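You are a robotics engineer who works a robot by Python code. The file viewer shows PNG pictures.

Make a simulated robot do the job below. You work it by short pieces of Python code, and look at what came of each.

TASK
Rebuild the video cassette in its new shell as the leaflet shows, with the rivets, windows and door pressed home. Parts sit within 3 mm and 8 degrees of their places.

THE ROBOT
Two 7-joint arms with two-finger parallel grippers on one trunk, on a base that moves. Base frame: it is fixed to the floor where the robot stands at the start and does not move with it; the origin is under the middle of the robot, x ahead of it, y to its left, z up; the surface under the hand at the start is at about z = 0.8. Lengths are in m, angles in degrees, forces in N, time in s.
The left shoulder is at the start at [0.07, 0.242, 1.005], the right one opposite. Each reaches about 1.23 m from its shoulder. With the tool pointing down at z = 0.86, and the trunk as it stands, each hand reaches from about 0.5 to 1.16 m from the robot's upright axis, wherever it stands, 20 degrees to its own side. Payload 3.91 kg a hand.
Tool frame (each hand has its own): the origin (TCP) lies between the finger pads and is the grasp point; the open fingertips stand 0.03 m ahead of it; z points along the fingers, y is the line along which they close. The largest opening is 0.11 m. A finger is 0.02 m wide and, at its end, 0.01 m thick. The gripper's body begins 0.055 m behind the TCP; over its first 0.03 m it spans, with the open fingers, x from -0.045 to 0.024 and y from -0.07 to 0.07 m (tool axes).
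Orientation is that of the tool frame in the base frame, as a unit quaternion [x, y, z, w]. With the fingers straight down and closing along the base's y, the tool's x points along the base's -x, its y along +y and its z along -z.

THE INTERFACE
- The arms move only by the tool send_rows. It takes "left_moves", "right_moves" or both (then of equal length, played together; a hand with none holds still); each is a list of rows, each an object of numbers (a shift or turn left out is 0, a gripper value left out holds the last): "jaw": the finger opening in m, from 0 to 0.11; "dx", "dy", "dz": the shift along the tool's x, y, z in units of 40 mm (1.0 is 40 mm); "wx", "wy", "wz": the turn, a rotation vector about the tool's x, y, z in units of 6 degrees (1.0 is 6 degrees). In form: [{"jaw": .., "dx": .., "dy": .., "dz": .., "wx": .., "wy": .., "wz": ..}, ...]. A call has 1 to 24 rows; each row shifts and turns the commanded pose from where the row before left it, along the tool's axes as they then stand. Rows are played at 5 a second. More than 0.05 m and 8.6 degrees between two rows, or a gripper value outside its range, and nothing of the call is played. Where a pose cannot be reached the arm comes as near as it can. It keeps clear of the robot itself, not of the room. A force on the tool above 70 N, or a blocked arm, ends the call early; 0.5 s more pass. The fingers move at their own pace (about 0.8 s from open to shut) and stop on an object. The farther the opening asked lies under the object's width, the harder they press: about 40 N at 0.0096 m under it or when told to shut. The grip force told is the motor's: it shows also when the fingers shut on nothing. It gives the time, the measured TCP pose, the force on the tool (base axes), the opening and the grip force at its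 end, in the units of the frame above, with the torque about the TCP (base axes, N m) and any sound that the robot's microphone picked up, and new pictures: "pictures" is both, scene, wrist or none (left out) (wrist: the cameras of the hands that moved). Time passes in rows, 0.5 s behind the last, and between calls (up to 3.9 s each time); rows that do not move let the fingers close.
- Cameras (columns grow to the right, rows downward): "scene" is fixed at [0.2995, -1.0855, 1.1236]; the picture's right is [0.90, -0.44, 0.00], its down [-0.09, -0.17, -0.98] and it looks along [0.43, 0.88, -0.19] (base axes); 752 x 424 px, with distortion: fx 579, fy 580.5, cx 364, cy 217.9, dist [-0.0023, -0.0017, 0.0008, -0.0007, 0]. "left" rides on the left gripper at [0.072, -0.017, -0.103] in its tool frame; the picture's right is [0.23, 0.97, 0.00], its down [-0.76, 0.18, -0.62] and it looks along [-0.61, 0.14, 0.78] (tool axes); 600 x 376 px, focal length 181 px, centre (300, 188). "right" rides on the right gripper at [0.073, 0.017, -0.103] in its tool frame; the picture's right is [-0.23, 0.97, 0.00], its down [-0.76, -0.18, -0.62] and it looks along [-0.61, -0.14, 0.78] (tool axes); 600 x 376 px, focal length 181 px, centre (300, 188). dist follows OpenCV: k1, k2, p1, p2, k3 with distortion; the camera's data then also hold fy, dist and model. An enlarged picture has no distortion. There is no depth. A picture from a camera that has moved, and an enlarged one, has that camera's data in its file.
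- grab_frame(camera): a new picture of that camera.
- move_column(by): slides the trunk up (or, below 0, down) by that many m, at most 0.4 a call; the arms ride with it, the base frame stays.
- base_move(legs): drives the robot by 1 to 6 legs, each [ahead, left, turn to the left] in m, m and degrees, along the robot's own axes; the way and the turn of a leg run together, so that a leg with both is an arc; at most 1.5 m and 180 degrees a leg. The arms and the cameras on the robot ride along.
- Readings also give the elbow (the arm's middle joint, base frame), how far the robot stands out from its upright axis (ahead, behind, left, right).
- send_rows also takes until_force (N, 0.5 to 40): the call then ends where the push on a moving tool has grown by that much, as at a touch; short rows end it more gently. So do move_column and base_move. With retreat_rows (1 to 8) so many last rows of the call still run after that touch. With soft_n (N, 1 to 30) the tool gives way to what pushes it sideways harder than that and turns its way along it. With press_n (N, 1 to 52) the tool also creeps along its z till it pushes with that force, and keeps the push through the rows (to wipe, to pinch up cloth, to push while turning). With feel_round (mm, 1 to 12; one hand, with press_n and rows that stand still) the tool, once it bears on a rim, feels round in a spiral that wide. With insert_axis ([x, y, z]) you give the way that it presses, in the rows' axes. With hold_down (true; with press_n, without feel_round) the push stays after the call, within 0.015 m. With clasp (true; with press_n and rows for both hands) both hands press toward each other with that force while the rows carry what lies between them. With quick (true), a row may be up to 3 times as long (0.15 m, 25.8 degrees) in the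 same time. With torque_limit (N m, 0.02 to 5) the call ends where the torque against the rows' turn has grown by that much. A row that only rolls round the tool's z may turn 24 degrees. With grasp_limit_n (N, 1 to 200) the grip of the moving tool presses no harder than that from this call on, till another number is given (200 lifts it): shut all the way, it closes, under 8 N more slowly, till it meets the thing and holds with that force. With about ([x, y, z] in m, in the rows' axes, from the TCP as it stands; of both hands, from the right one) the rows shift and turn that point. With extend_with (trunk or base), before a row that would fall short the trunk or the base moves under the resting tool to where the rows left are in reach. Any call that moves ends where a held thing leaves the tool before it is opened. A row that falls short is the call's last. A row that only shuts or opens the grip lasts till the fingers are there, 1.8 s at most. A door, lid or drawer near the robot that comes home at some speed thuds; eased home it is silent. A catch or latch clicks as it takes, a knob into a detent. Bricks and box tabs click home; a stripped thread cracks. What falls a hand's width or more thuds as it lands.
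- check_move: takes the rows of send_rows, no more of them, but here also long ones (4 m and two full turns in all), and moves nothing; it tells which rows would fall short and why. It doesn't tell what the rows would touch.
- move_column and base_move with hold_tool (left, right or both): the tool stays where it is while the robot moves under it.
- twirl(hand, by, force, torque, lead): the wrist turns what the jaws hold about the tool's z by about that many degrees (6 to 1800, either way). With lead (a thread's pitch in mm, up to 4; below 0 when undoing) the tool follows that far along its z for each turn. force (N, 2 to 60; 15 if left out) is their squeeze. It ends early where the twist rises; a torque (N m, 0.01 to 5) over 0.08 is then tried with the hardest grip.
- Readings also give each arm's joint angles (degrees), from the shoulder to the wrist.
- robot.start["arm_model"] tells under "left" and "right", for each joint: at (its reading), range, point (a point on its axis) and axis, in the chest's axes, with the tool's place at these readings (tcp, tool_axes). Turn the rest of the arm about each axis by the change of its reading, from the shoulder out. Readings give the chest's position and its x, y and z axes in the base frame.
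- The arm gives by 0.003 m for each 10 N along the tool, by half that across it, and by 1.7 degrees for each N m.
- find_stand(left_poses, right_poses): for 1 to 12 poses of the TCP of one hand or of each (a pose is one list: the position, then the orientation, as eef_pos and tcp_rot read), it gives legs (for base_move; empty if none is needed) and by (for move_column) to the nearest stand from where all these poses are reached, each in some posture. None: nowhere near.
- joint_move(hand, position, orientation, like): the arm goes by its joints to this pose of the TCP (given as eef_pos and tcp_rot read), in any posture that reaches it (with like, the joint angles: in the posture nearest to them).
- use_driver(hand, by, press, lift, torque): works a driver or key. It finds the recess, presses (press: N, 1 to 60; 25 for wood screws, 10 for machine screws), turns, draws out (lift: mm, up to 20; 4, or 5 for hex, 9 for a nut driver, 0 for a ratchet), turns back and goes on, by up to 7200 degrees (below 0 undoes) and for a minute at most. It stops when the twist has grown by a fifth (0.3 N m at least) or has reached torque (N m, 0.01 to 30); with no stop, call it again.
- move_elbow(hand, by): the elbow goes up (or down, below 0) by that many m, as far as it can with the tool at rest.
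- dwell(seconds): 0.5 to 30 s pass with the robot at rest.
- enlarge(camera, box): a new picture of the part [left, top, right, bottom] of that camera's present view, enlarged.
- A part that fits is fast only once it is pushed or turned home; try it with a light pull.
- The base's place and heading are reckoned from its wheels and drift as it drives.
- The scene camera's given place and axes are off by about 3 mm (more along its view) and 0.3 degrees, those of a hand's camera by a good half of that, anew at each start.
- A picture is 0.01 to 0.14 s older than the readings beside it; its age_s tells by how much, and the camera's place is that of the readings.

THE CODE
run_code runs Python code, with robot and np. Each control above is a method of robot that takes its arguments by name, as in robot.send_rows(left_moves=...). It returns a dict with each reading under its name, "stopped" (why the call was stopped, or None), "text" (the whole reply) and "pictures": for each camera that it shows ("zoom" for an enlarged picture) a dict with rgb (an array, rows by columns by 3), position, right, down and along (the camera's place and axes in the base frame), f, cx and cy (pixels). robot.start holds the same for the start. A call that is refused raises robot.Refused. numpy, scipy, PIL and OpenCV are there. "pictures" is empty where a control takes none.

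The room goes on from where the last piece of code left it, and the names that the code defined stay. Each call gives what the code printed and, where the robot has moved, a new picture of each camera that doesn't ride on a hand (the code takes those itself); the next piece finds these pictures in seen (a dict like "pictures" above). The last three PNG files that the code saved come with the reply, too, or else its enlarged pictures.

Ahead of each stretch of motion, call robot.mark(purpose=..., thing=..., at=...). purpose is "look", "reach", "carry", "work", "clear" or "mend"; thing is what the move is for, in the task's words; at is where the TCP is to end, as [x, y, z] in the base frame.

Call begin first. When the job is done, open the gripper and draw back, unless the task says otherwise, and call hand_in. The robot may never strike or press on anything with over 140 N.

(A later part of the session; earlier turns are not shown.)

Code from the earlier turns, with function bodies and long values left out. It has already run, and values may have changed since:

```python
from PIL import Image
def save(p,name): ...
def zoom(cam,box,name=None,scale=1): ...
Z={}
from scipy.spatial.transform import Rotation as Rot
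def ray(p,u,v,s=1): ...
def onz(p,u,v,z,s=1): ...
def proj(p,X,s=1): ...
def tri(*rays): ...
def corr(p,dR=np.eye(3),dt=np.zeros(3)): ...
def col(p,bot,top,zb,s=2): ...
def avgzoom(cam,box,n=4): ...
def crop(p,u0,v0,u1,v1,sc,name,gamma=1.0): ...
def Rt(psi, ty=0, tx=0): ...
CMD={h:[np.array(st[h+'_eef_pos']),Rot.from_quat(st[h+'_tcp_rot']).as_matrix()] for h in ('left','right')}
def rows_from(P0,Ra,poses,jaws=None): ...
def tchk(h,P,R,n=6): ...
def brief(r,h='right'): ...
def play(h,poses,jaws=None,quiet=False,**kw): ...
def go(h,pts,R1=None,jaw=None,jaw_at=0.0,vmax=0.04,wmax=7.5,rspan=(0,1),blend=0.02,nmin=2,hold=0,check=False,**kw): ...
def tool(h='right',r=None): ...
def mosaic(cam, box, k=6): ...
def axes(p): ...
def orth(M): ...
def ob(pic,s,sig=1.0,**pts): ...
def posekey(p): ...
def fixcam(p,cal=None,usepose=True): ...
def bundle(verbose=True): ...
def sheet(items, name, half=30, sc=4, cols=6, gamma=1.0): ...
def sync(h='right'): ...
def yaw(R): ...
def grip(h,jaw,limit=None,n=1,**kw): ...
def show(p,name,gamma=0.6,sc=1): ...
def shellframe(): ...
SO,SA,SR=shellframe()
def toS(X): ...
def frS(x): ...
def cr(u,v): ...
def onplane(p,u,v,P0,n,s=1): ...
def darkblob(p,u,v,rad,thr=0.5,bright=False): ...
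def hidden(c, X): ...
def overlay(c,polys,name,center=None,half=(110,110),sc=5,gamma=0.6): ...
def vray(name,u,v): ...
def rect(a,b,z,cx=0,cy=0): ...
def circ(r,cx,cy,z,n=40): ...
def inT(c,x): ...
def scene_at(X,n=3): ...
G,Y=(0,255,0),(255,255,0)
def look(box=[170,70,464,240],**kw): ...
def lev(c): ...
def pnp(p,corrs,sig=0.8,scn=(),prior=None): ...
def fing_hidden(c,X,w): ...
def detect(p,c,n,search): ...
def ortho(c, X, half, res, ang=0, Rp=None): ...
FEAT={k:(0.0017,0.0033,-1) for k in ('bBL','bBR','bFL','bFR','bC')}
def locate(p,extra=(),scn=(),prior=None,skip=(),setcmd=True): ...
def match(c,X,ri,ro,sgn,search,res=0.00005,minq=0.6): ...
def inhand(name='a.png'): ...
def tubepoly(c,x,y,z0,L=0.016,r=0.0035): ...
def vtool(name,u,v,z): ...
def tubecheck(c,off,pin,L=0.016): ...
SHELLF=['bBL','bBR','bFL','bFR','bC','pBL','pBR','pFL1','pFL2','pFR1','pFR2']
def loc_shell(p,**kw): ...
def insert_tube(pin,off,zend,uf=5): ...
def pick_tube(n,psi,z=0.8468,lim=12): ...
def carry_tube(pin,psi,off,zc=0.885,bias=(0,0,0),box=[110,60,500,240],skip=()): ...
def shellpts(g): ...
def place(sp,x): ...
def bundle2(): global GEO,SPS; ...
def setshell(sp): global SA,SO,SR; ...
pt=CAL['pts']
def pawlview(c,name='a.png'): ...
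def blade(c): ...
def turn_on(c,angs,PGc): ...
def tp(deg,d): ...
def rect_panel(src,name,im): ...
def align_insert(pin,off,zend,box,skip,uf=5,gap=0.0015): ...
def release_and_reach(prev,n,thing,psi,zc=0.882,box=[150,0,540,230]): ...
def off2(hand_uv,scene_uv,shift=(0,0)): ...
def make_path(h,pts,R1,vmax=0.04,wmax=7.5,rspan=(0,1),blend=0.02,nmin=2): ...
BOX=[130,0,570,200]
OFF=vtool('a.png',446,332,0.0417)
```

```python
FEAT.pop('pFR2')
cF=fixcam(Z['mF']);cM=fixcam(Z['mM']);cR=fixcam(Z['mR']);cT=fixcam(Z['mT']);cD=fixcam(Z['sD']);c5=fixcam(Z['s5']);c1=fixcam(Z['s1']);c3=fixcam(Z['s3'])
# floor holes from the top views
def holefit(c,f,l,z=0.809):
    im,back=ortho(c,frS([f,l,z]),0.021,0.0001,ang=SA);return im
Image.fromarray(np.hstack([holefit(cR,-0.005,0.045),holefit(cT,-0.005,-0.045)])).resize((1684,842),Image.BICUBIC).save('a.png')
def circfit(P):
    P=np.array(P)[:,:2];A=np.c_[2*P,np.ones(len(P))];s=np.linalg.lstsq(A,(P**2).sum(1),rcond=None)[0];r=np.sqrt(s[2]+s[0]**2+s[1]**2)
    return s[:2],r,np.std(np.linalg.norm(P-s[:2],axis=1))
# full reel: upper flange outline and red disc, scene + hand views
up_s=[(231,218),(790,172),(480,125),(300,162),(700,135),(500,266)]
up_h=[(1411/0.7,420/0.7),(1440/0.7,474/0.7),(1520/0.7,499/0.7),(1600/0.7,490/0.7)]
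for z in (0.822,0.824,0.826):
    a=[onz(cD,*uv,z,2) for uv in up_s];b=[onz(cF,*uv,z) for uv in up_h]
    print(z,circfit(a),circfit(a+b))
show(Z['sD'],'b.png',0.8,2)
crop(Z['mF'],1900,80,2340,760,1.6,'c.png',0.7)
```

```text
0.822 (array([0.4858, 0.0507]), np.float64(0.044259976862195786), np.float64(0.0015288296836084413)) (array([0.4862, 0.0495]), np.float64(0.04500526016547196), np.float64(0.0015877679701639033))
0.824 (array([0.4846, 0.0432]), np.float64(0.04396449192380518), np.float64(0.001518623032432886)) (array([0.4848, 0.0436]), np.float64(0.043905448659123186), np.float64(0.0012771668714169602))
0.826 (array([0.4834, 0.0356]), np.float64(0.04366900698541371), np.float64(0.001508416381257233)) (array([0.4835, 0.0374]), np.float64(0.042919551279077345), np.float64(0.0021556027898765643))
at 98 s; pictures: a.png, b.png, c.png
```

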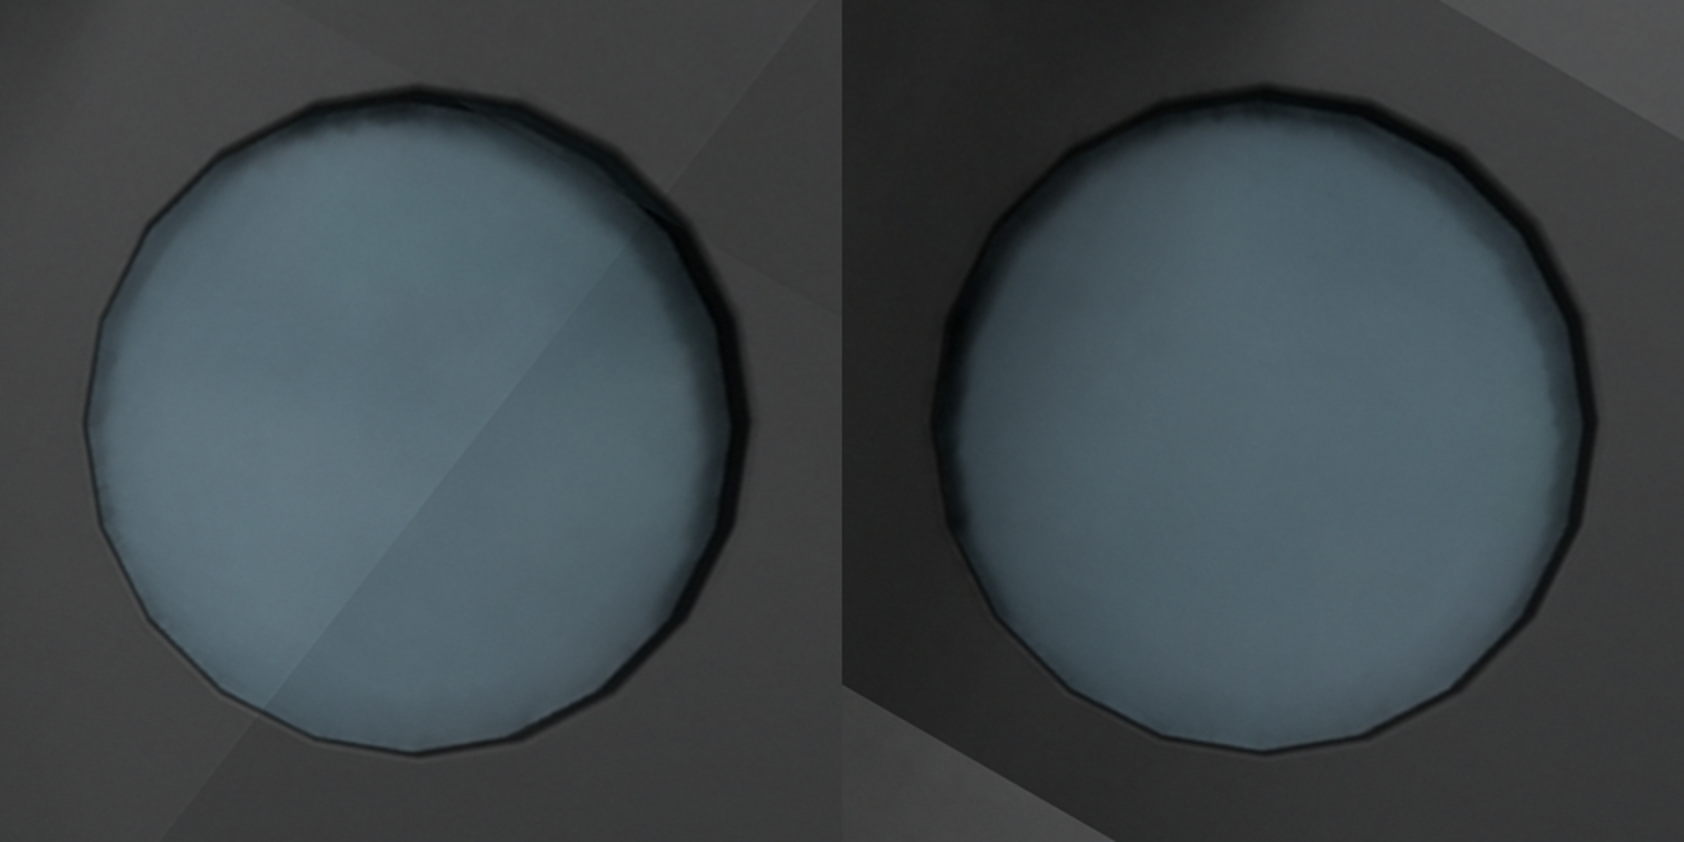

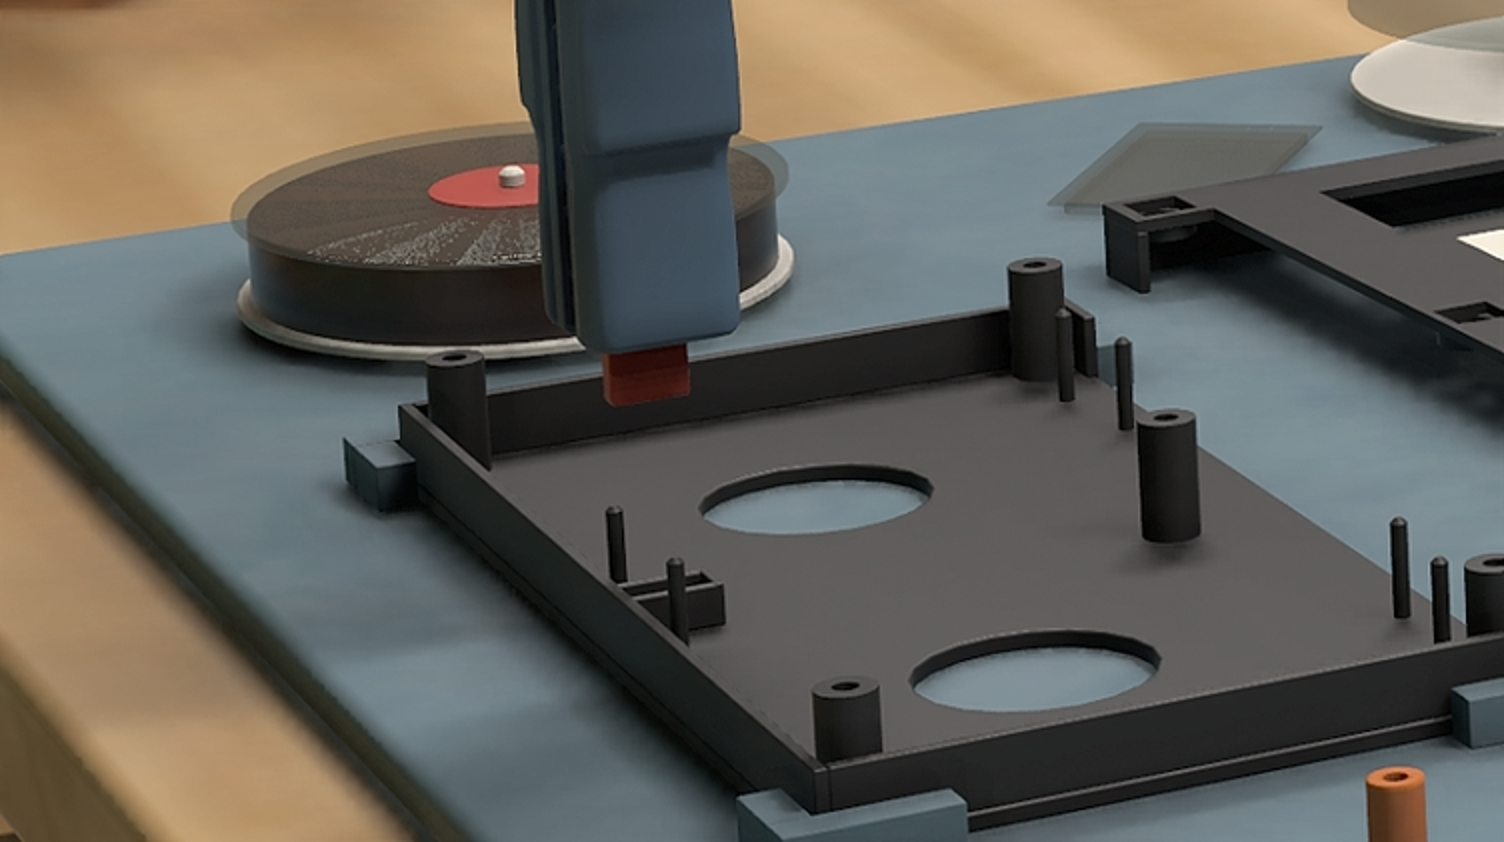

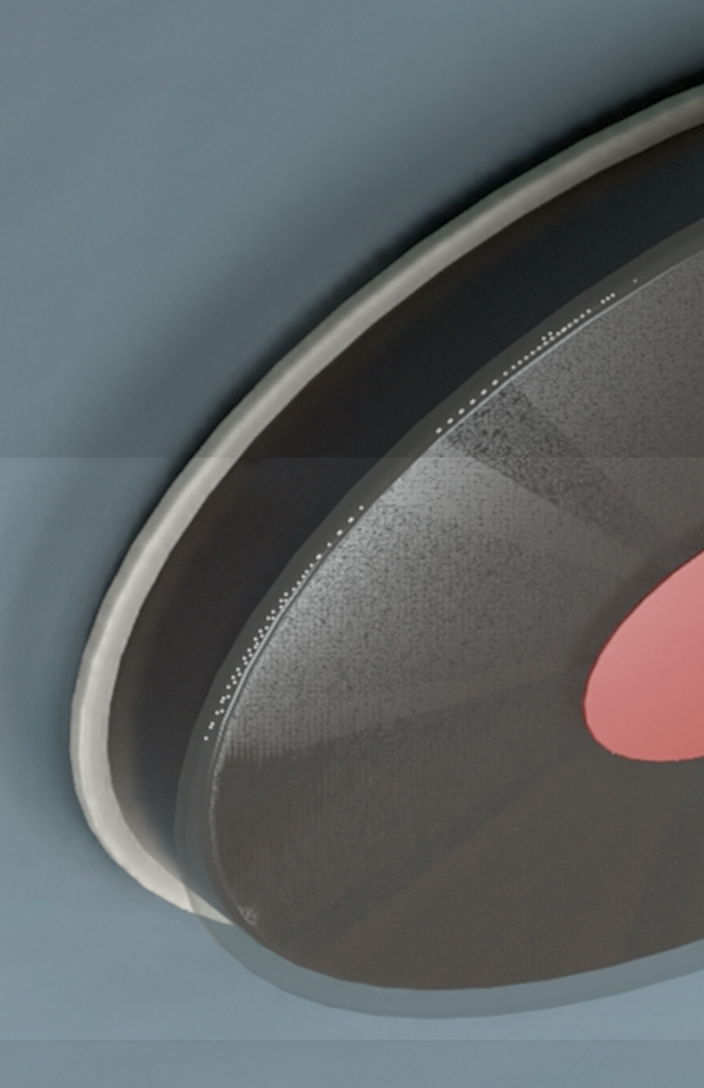

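```python
cN=fixcam(Z['mN']);cP=fixcam(Z['mP']);cL=fixcam(Z['mL']);cO=fixcam(Z['mO']);cr3=fixcam(Z['r3']);cr2=fixcam(Z['r2'])
print('win2 a',*tri(ray(c5,567,445,2),ray(cM,1464,645,0.7)))
print('win2 b',*tri(ray(c5,659,363,2),ray(cM,1543,508,0.7)))
print('win2 c',*tri(ray(c5,842,366,2),ray(cF,1554,638,0.7)))
print('win2 b',*tri(ray(c5,659,363,2),ray(cF,1436,586,0.7)))
print('strip hole far',*tri(ray(c3,998,317,2),ray(cP,1449,806,0.7),ray(cT,1461,829,0.7)))
print('strip hole near',*tri(ray(cr3,812,854,2.5),ray(cL,1408,794,0.7),ray(cO,1384,628,0.6)))
print('strip corners',*tri(ray(c3,942,311,2),ray(cP,1492,779,0.7)),*tri(ray(c3,1020,303,2),ray(cP,1480,815,0.7)))
print('strip corners near',*tri(ray(cr3,721,920,2.5),ray(cL,1366,819,0.7),ray(cO,1340,654,0.6)),onz(cr3,770,818,0.8075,2.5))
for n,a,b in [('top FL',(139,324),(1812,253)),('top BL',(710,227),(1723,697))]: print(n,*tri(ray(c3,*a,2),ray(cT,*b,0.7)))
print('top FR',*tri(ray(c3,692,605,2),ray(cL,1149,549,0.7),ray(cO,1211,378,0.6)))
print('top BR',*tri(ray(c3,1298,481,2),ray(cr3,512,897,2.5),ray(cO,1211,687,0.6)))
lo_s=[(388,197),(873,180),(560,252),(760,240)]
lo_h=[(cT,1764,715),(cT,1790,752),(cT,1800,640),(cM,1550,812),(cM,1590,762),(cP,1773,690)]
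for z in (0.809,0.810,0.811):
    print(z,circfit([onz(c3,*uv,z,2) for uv in lo_s]+[onz(cc,u,v,z,0.7) for cc,u,v in lo_h]))
for z in (0.823,0.824,0.825): print(onz(c3,628,107,z,2),onz(c1,271,66,z,2))
```

```text
win2 a [0.5777 0.0267 0.8218] [11.51, 11.51]
win2 b [0.5807 0.0485 0.817 ] [9.98, 9.98]
win2 c [0.6433 0.1396 0.7866] [6.74, 6.74]
win2 b [0.5863 0.0579 0.8112] [9.61, 9.61]
strip hole far [ 0.7142 -0.0123  0.8075] [0.19, 0.52, 0.47]
strip hole near [ 0.7141 -0.1022  0.8068] [0.07, 0.13, 0.15]
strip corners [ 0.7071 -0.0043  0.8076] [0.23, 0.23] [ 0.7216 -0.0039  0.8072] [0.44, 0.44]
strip corners near [ 0.7211 -0.1107  0.8063] [0.24, 0.18, 0.12] [ 0.707  -0.1118  0.8075]
top FL [0.574  0.0124 0.8182] [0.24, 0.24]
top BL [0.678  0.0313 0.8172] [0.22, 0.22]
top FR [ 0.6047 -0.173   0.8181] [0.54, 0.21, 0.37]
top BR [ 0.7065 -0.1553  0.8177] [0.26, 0.25, 0.12]
0.809 (array([0.6844, 0.0932]), np.float64(0.04358391064749401), np.float64(0.0007004605220227749))
0.81 (array([0.6834, 0.0908]), np.float64(0.04306700087357677), np.float64(0.0013793959306883158))
0.811 (array([0.6824, 0.088 ]), np.float64(0.04232794394406242), np.float64(0.002266250888993822))
[0.6862 0.0995 0.823 ] [0.4867 0.0504 0.823 ]
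[0.6849 0.0955 0.824 ] [0.4861 0.0467 0.824 ]
[0.6837 0.0915 0.825 ] [0.4855 0.0429 0.825 ]
at 98 s; pictures: none, as the robot has not moved
```

```python
robot.mark(purpose='clear',thing='white roller',at=list(CMD['right'][0]))
r=grip('right',0.012,quiet=True)
robot.mark(purpose='reach',thing='full reel',at=[0.4852,0.043,0.851])
P=CMD['right'][0]
r=go('right',[[P[0],P[1],0.89],[0.4852,0.043,0.89],[0.4852,0.043,0.870]],Rt(-100),jaw=0.104,jaw_at=0.15,rspan=(0.06,0.97),blend=0.02,wmax=8.3,hold=1)
Z['mU']=mosaic('right',[20,20,520,240]);show(Z['mU'],'a.png',0.8,0.6)
c=loc_shell(Z['mU'],prior=(CMD['right'][0],CMD['right'][1],0.002))
```

```text
t 103.9 stopped None pos [0.4859 0.0415 0.8699] err mm [ 0.7 -1.5 -0.1] rot err [-0.19 -0.31  0.18] F [-0.1, -0.9, 0.6] w 0.1039 gf 0.1
   joints [104.1, 26.3, -94.7, 131.3, -80.3, 83.4, 23.8] elbow [0.5553, -0.4502, 1.1216] chest [0.0106, 0.0006, 0.9991]
   >> right joints allow a turn about the tool's z of [150.0, -190.0]
   >> right joints allow a turn about the tool's z of [150.0, -190.0]
[] pnp n 0 dP [-0.14  0.15  0.16] sd [0.67 0.67 0.67] dR [ 0.03  0.11 -0.06] res []
true TCP in shell [ -7.71 181.27 868.65] vs cmd [ 1.07 -1.4  -1.35] yaw -99.82 zaxis [ 0.006  -0.0012 -1.    ]
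at 104 s; pictures: scene, a.png
```

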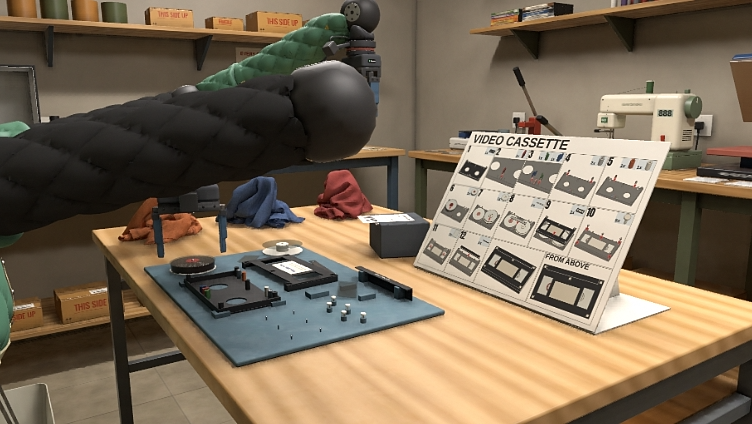

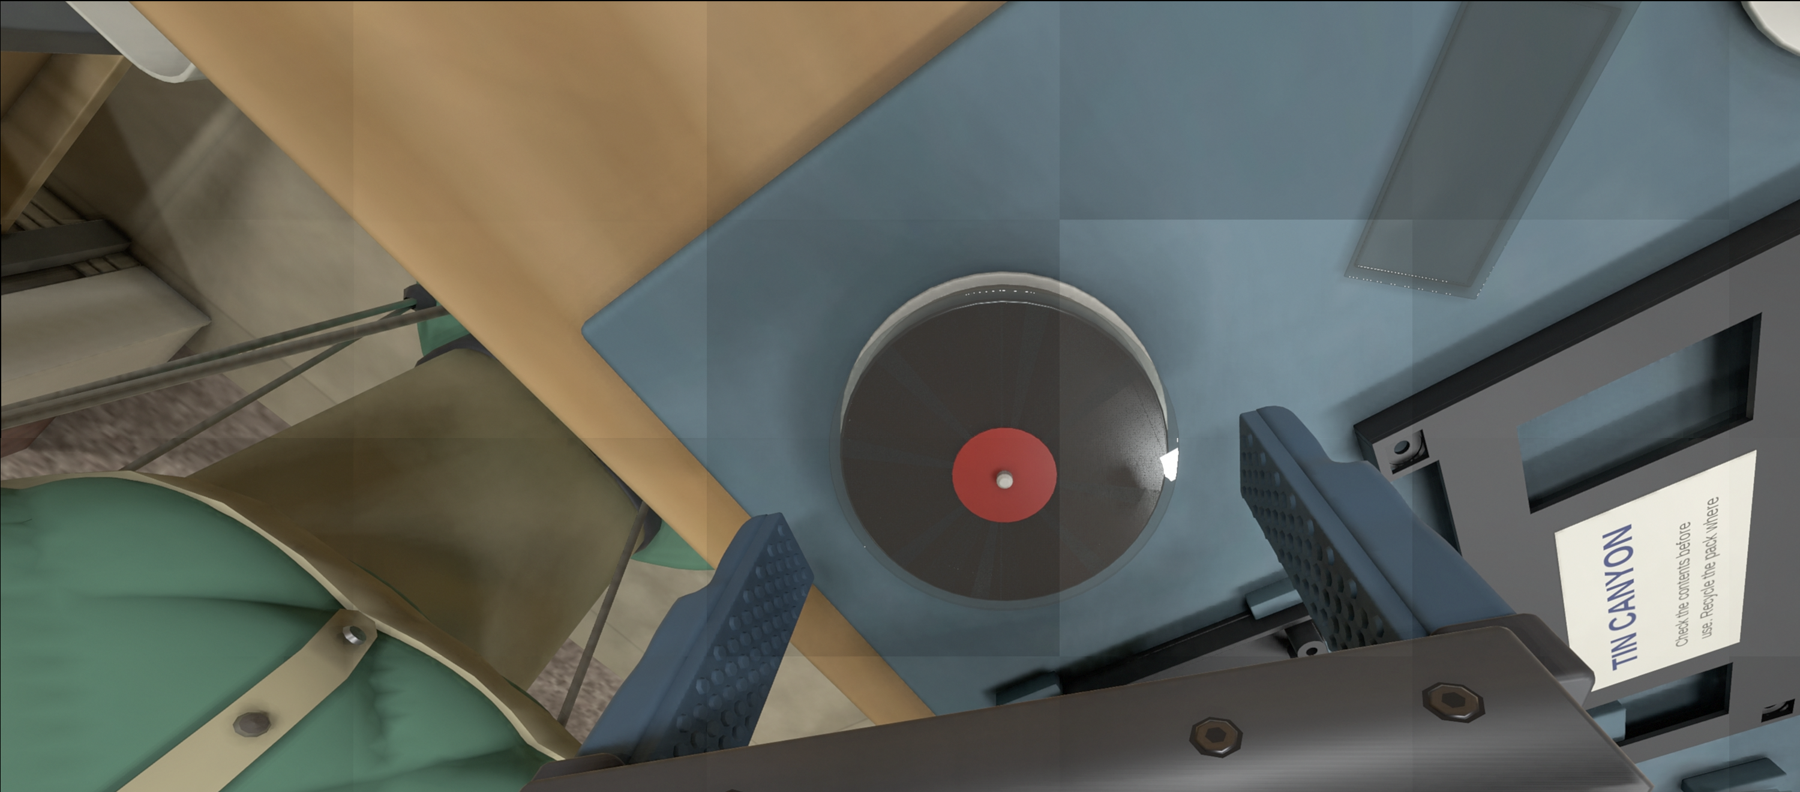

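```python
ex=[(pt['bFL'],np.array([1312,651])/0.6),(np.array([0.574,0.0124,0.8182]),np.array([1374,441])/0.6)]
cs=scene_at([0.485,0.04,0.83])
c=pnp(Z['mU'],ex,sig=2.0);CMD['right']=[c['P'].copy(),c['R'].copy()];print(c['P'])
X,e=tri(ray(c,1004.5,480.5,0.6),ray(c1,271,50,2));print('stud top',X,e)
X,e=tri(ray(c,1004.5,473.5,0.6),ray(c1,271.5,65,2));print('disc',X,e);RC=X
polys=[(circ(0.0435,*RC),Y),(circ(0.0435,RC[0],RC[1],0.8095),G),(circ(0.013,*RC),Y)]
overlay(c,polys,'a.png',half=(330,310),sc=1.6,gamma=0.7)
for sx in(-1,1): polys.append((inT(c,[[0.01,sx*0.052,0.03],[-0.01,sx*0.052,0.03]]),(255,0,255)))
overlay(cs,polys,'b.png',half=(230,150),sc=3,gamma=0.7)
```

```text
pnp n 2 dP [ 0.05  1.2  -0.7 ] sd [0.35 0.57 0.63] dR [0.1  0.05 0.06] res [-0.8 -0.4  0.3 -1. ]
[0.4866 0.0428 0.8678]
stud top [0.4858 0.0431 0.8276] [0.15, 0.15]
disc [0.4859 0.0437 0.8249] [0.26, 0.26]
at 104 s; pictures: a.png, b.png
```

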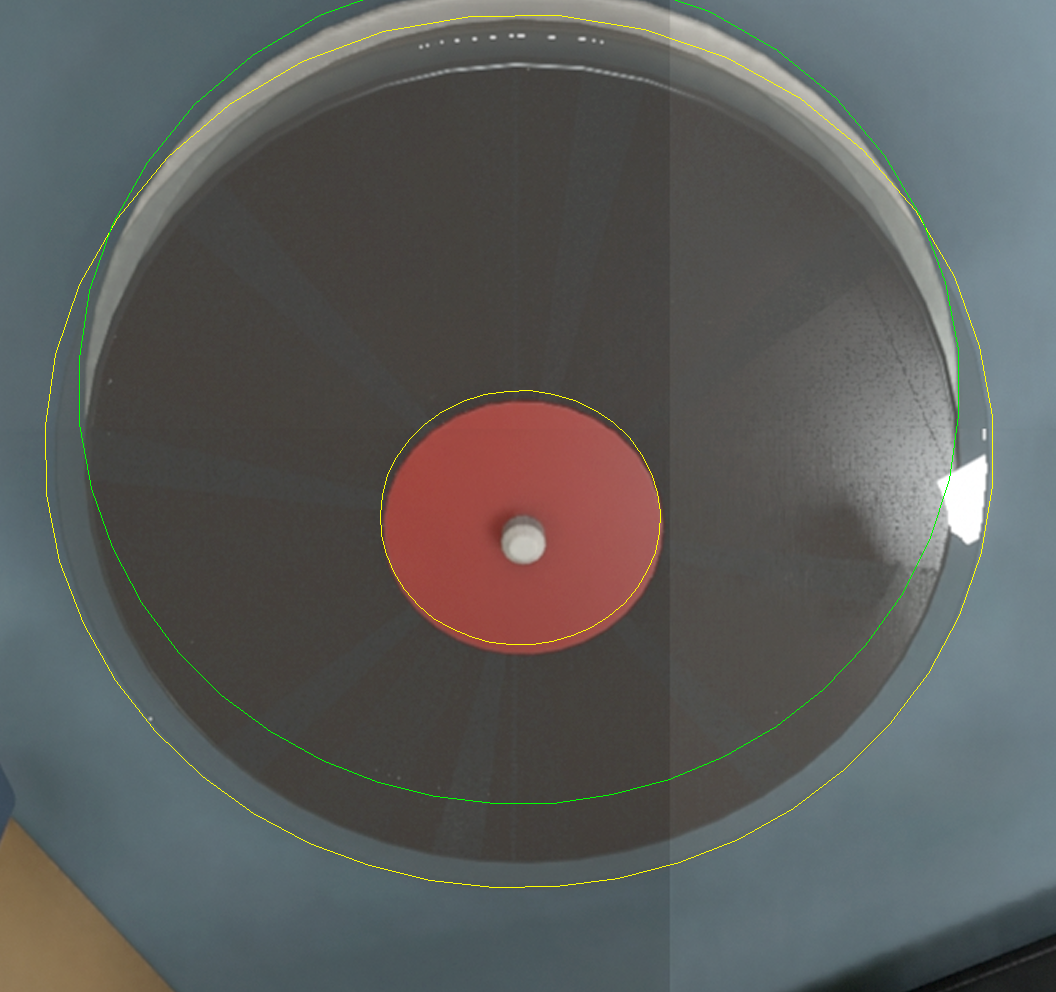

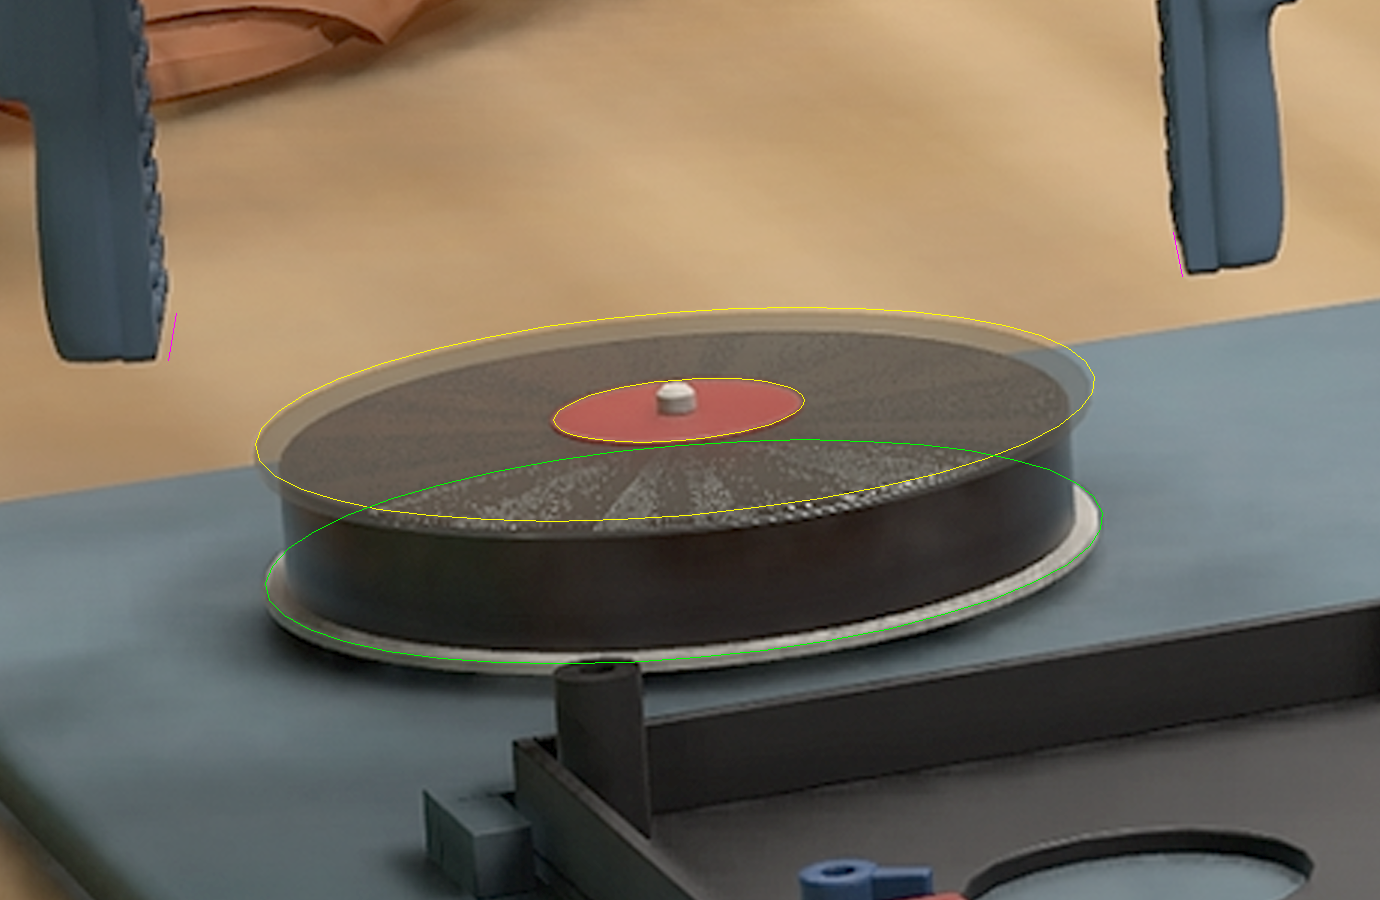

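```python
RC=np.array([0.4860,0.0429,0.8245])
r=go('right',[[RC[0],RC[1],0.8503]],Rt(-100),jaw=0.096,vmax=0.008,hold=1)
r=grip('right',0.0,15)
Z['mV']=mosaic('right',[170,60,460,230]);c=fixcam(Z['mV'])
def reelpoly(c,off,R_=0.0432): return [(inT(c,circ(R_,off[0],off[1],off[2])),Y),(inT(c,circ(R_,off[0],off[1],off[2]+0.015)),G),(inT(c,circ(0.013,off[0],off[1],off[2])),Y),(inT(c,[off[0],off[1],off[2]-0.003]),(255,0,255))]
OFF=np.array([0,0,0.0258]);overlay(c,reelpoly(c,OFF),'a.png',half=(400,350),sc=1.4,gamma=0.7)
cs=scene_at([0.485,0.04,0.83]);c2=dict(c,P=CMD['right'][0],R=CMD['right'][1])
overlay(cs,reelpoly(c2,OFF)+[(inT(c2,[[0.01,sx*0.043,0.03],[-0.01,sx*0.043,0.03]]),(255,0,255)) for sx in(-1,1)],'b.png',half=(200,110),sc=3.5,gamma=0.7)
```

```text
t 105.1 stopped None pos [0.4845 0.0412 0.8523] err mm [-1.5 -1.7  2. ] rot err [-0.28 -0.38 -0.23] F [-0.4, -0.5, 0.9] w 0.0966 gf 0.0
   joints [102.9, 26.1, -95.8, 131.6, -82.2, 82.8, 24.7] elbow [0.5618, -0.4466, 1.1096] chest [0.0107, 0.0006, 0.9991]
   >> right joints allow a turn about the tool's z of [150.0, -190.0]
   >> right joints allow a turn about the tool's z of [150.0, -190.0]
t 106.6 stopped None pos [0.4844 0.041  0.8524] err mm [-1.6 -1.9  2.1] rot err [-0.48  0.04 -0.23] F [0.4, -0.3, -0.2] w 0.0859 gf 12.1
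   joints [102.8, 26.1, -95.7, 131.5, -81.9, 82.9, 24.6] elbow [0.56, -0.4492, 1.1074] chest [0.0107, 0.0007, 0.9991]
   >> right joints allow a turn about the tool's z of [150.0, -190.0]
   >> right_mean force [0.31, 0.16, 0.57]
   >> right joints allow a turn about the tool's z of [150.0, -190.0]
at 107 s; pictures: scene, a.png, b.png
```

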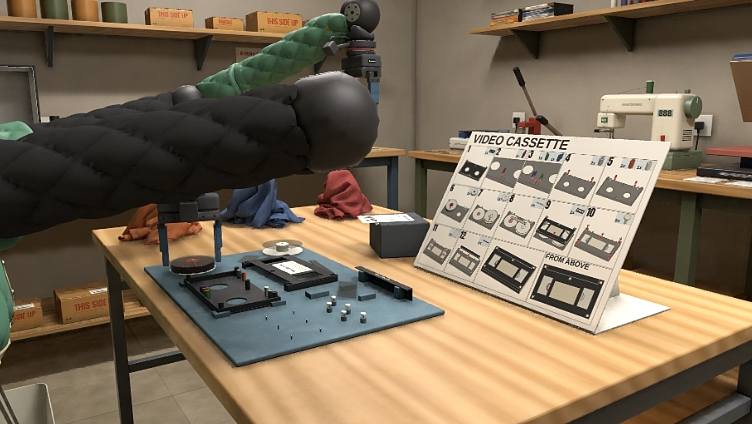

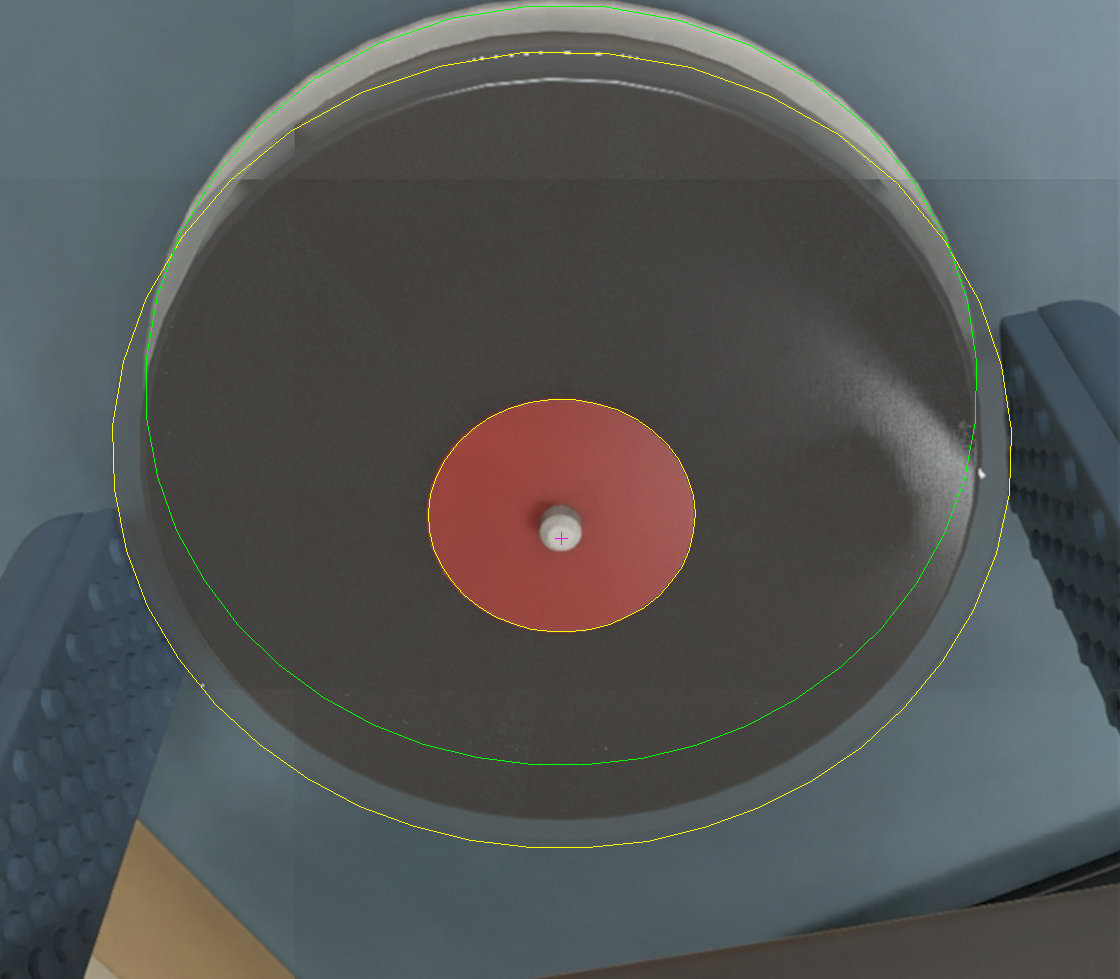

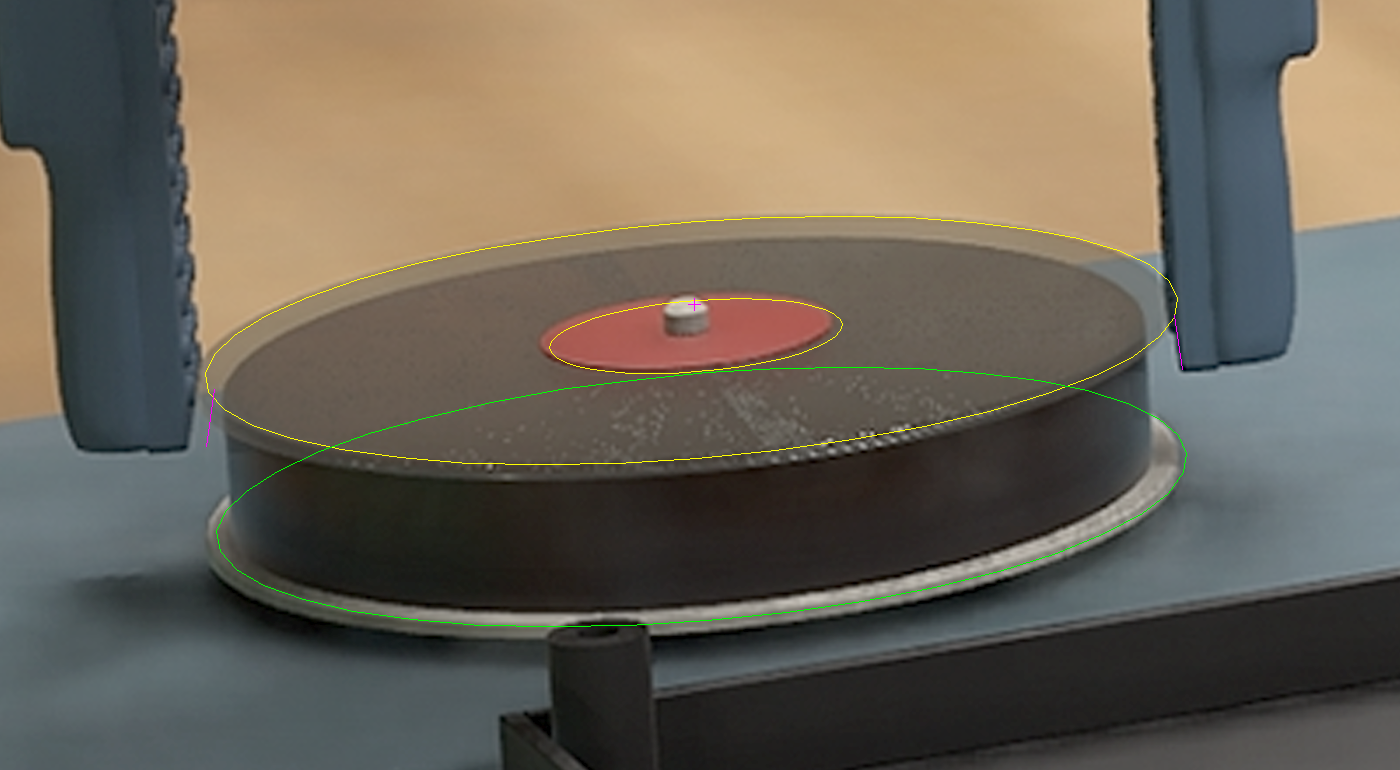

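```python
HL=frS([-0.005,0.0452,0.809]);HR=frS([-0.005,-0.0452,0.809])
robot.mark(purpose='carry',thing='full reel',at=[HL[0],HL[1],0.851])
P=CMD['right'][0]
r=go('right',[[P[0],P[1],0.884],[HL[0],HL[1]+0.001,0.884],[HL[0],HL[1]+0.001,0.872]],Rt(-100),blend=0.012,vmax=0.03,hold=1)
BOX=[120,20,510,240]
Z['mW']=mosaic('right',BOX);show(Z['mW'],'c.png',0.7,0.65)
c=loc_shell(Z['mW'],prior=(CMD['right'][0],CMD['right'][1],0.002))
def reelcheck(c,off,H):
    overlay(c,reelpoly(c,off),'a.png',half=(400,350),sc=1.2,gamma=0.7)
    cs=scene_at(H+[0,0,0.02]);overlay(cs,reelpoly(c,off)+[(pt[k],(255,0,255)) for k in SHELLF[:5]],'b.png',half=(230,130),sc=3,gamma=0.7)
    print('reel - hole',((inT(c,off)-H)@SR*1000).round(2))
reelcheck(c,OFF,HL)
```

```text
t 109.8 stopped None pos [ 0.5019 -0.0936  0.873 ] err mm [-2.2 -1.4  1. ] rot err [-0.41 -0.05 -0.14] F [-0.2, -0.2, -1.6] w 0.0859 gf 12.1
   joints [105.2, 43.9, -95.5, 136.9, -79.5, 86.0, 12.1] elbow [0.4729, -0.5897, 1.1013] chest [0.0097, -0.0004, 0.9943]
   >> right joints allow a turn about the tool's z of [160.0, -180.0]
   >> right joints allow a turn about the tool's z of [160.0, -180.0]
['bBL', 'bFL'] pnp n 2 dP [-1.29  2.15  0.36] sd [0.16 0.15 0.27] dR [0.14 0.1  0.07] res [-0.3  0.  -0.  -0.1]
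true TCP in shell [ -6.27  46.44 872.44] vs cmd [-1.38  0.25  0.44] yaw -100.09 zaxis [ 0.0004 -0.0026 -1.    ]
reel - hole [-1.26  1.18 37.64]
at 110 s; pictures: scene, c.png, a.png, b.png
```

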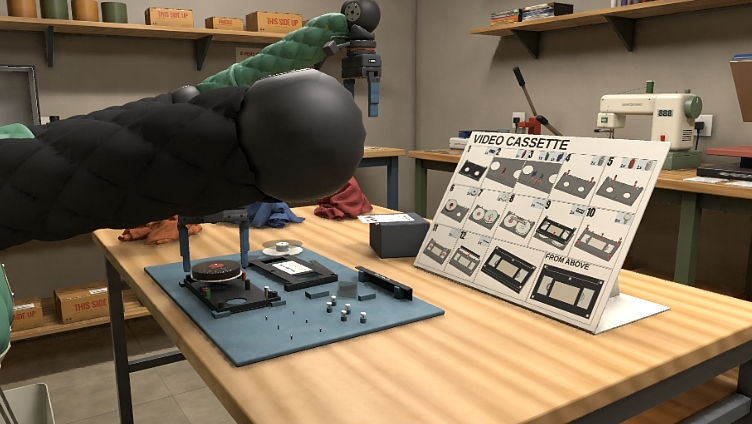

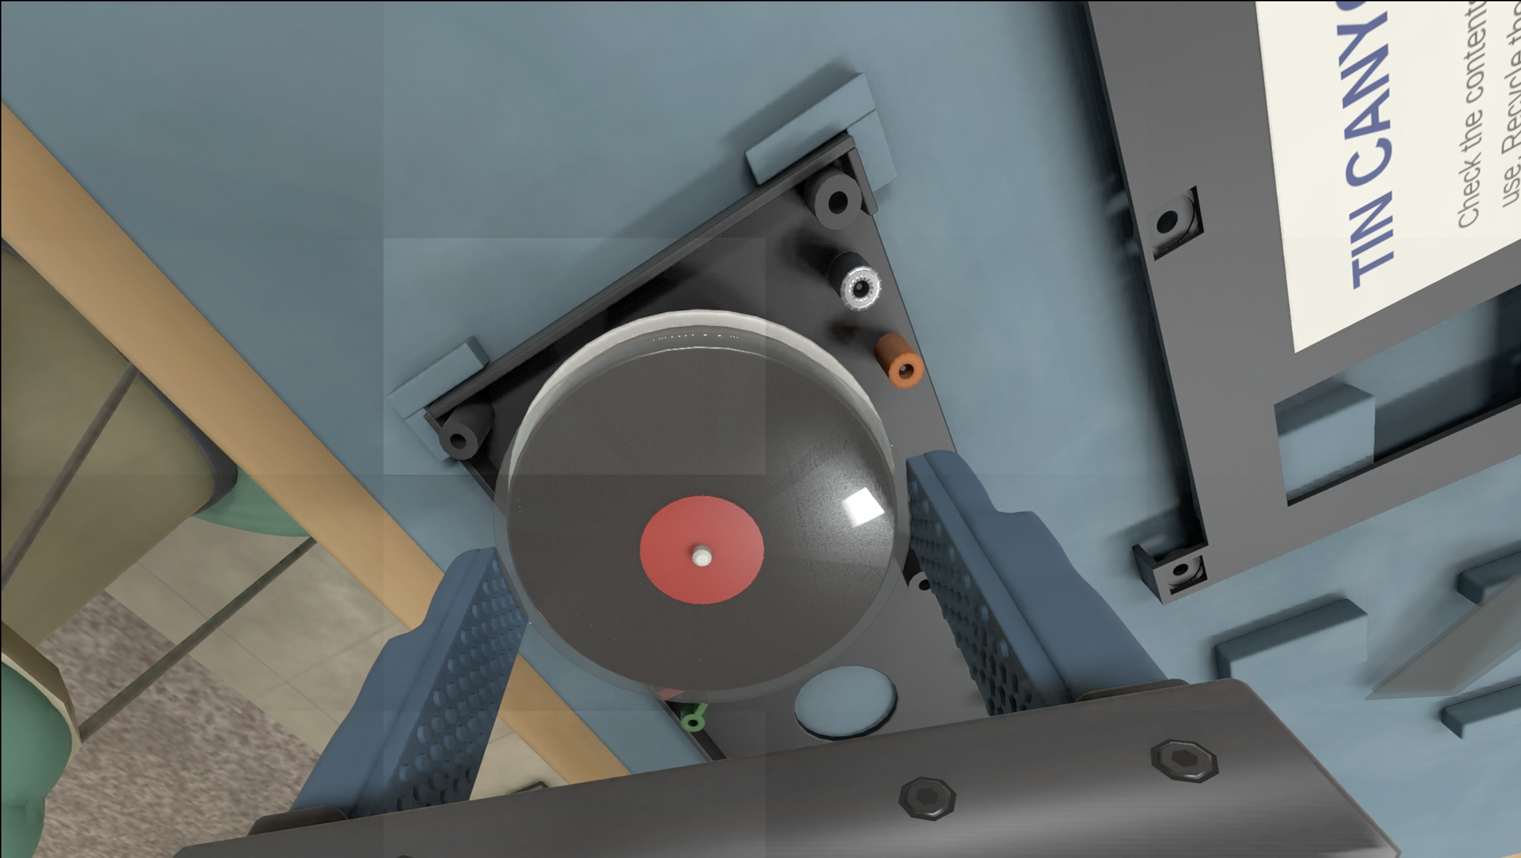

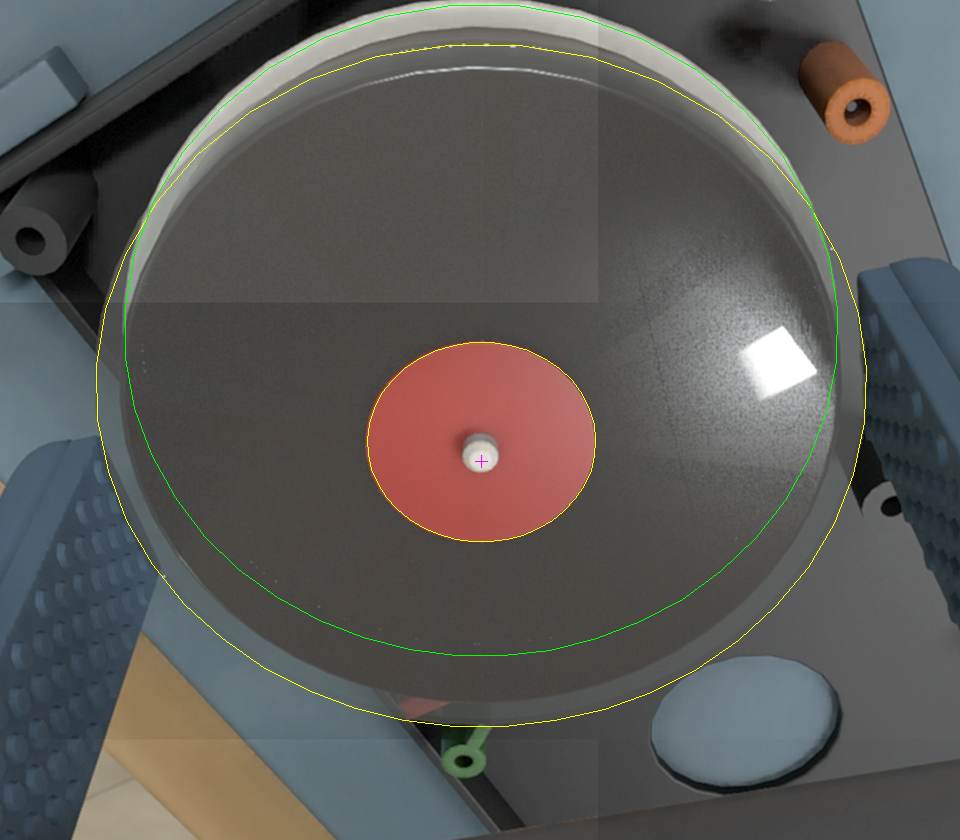

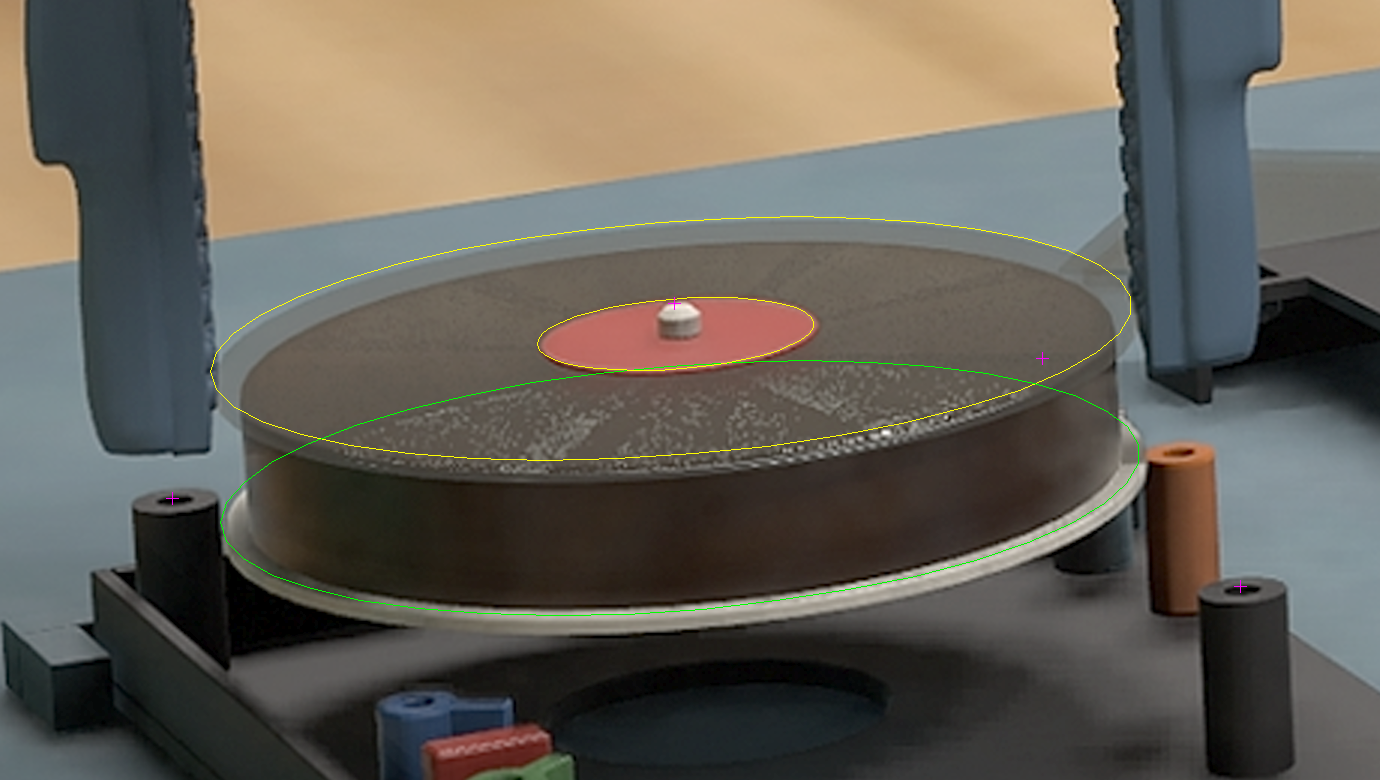

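```python
R=Rt(-100);T=frS([-0.0046,0.0452,0])
ps=[np.r_[(CMD['right'][0][:2]+T[:2])/2,0.871]]+[np.r_[T[:2],z] for z in (0.868,0.864,0.860,0.857,0.8555,0.8555)]
r=play('right',[(q,R) for q in ps],until_force=4)
c=loc_shell(mosaic('right',BOX),prior=(CMD['right'][0],CMD['right'][1],0.001));print('reel - hole',((inT(c,OFF)-HL)@SR*1000).round(2))
```

```text
t 111.4 stopped None pos [ 0.5026 -0.0931  0.8564] err mm [-1.9  0.1  0.9] rot err [-0.41 -0.05 -0.14] F [0.4, 0.0, -0.9] w 0.0859 gf 12.0
   joints [103.8, 43.9, -96.4, 137.0, -81.6, 85.4, 12.3] elbow [0.4709, -0.5924, 1.0916] chest [0.0097, -0.0005, 0.9943]
   >> right joints allow a turn about the tool's z of [160.0, -180.0]
   >> right joints allow a turn about the tool's z of [160.0, -180.0]
['bBL', 'bFL'] pnp n 2 dP [-0.08  1.61  0.84] sd [0.11 0.1  0.24] dR [0.12 0.09 0.06] res [-0.2  0.1  0.1 -0.1]
true TCP in shell [ -5.18  45.86 855.23] vs cmd [-0.58  0.66 -0.27] yaw -100.11 zaxis [ 0.002  -0.0022 -1.    ]
reel - hole [-0.14  0.6  20.43]
at 111 s; pictures: scene, 934_zoom.png, 935_zoom.png, 936_zoom.png
```

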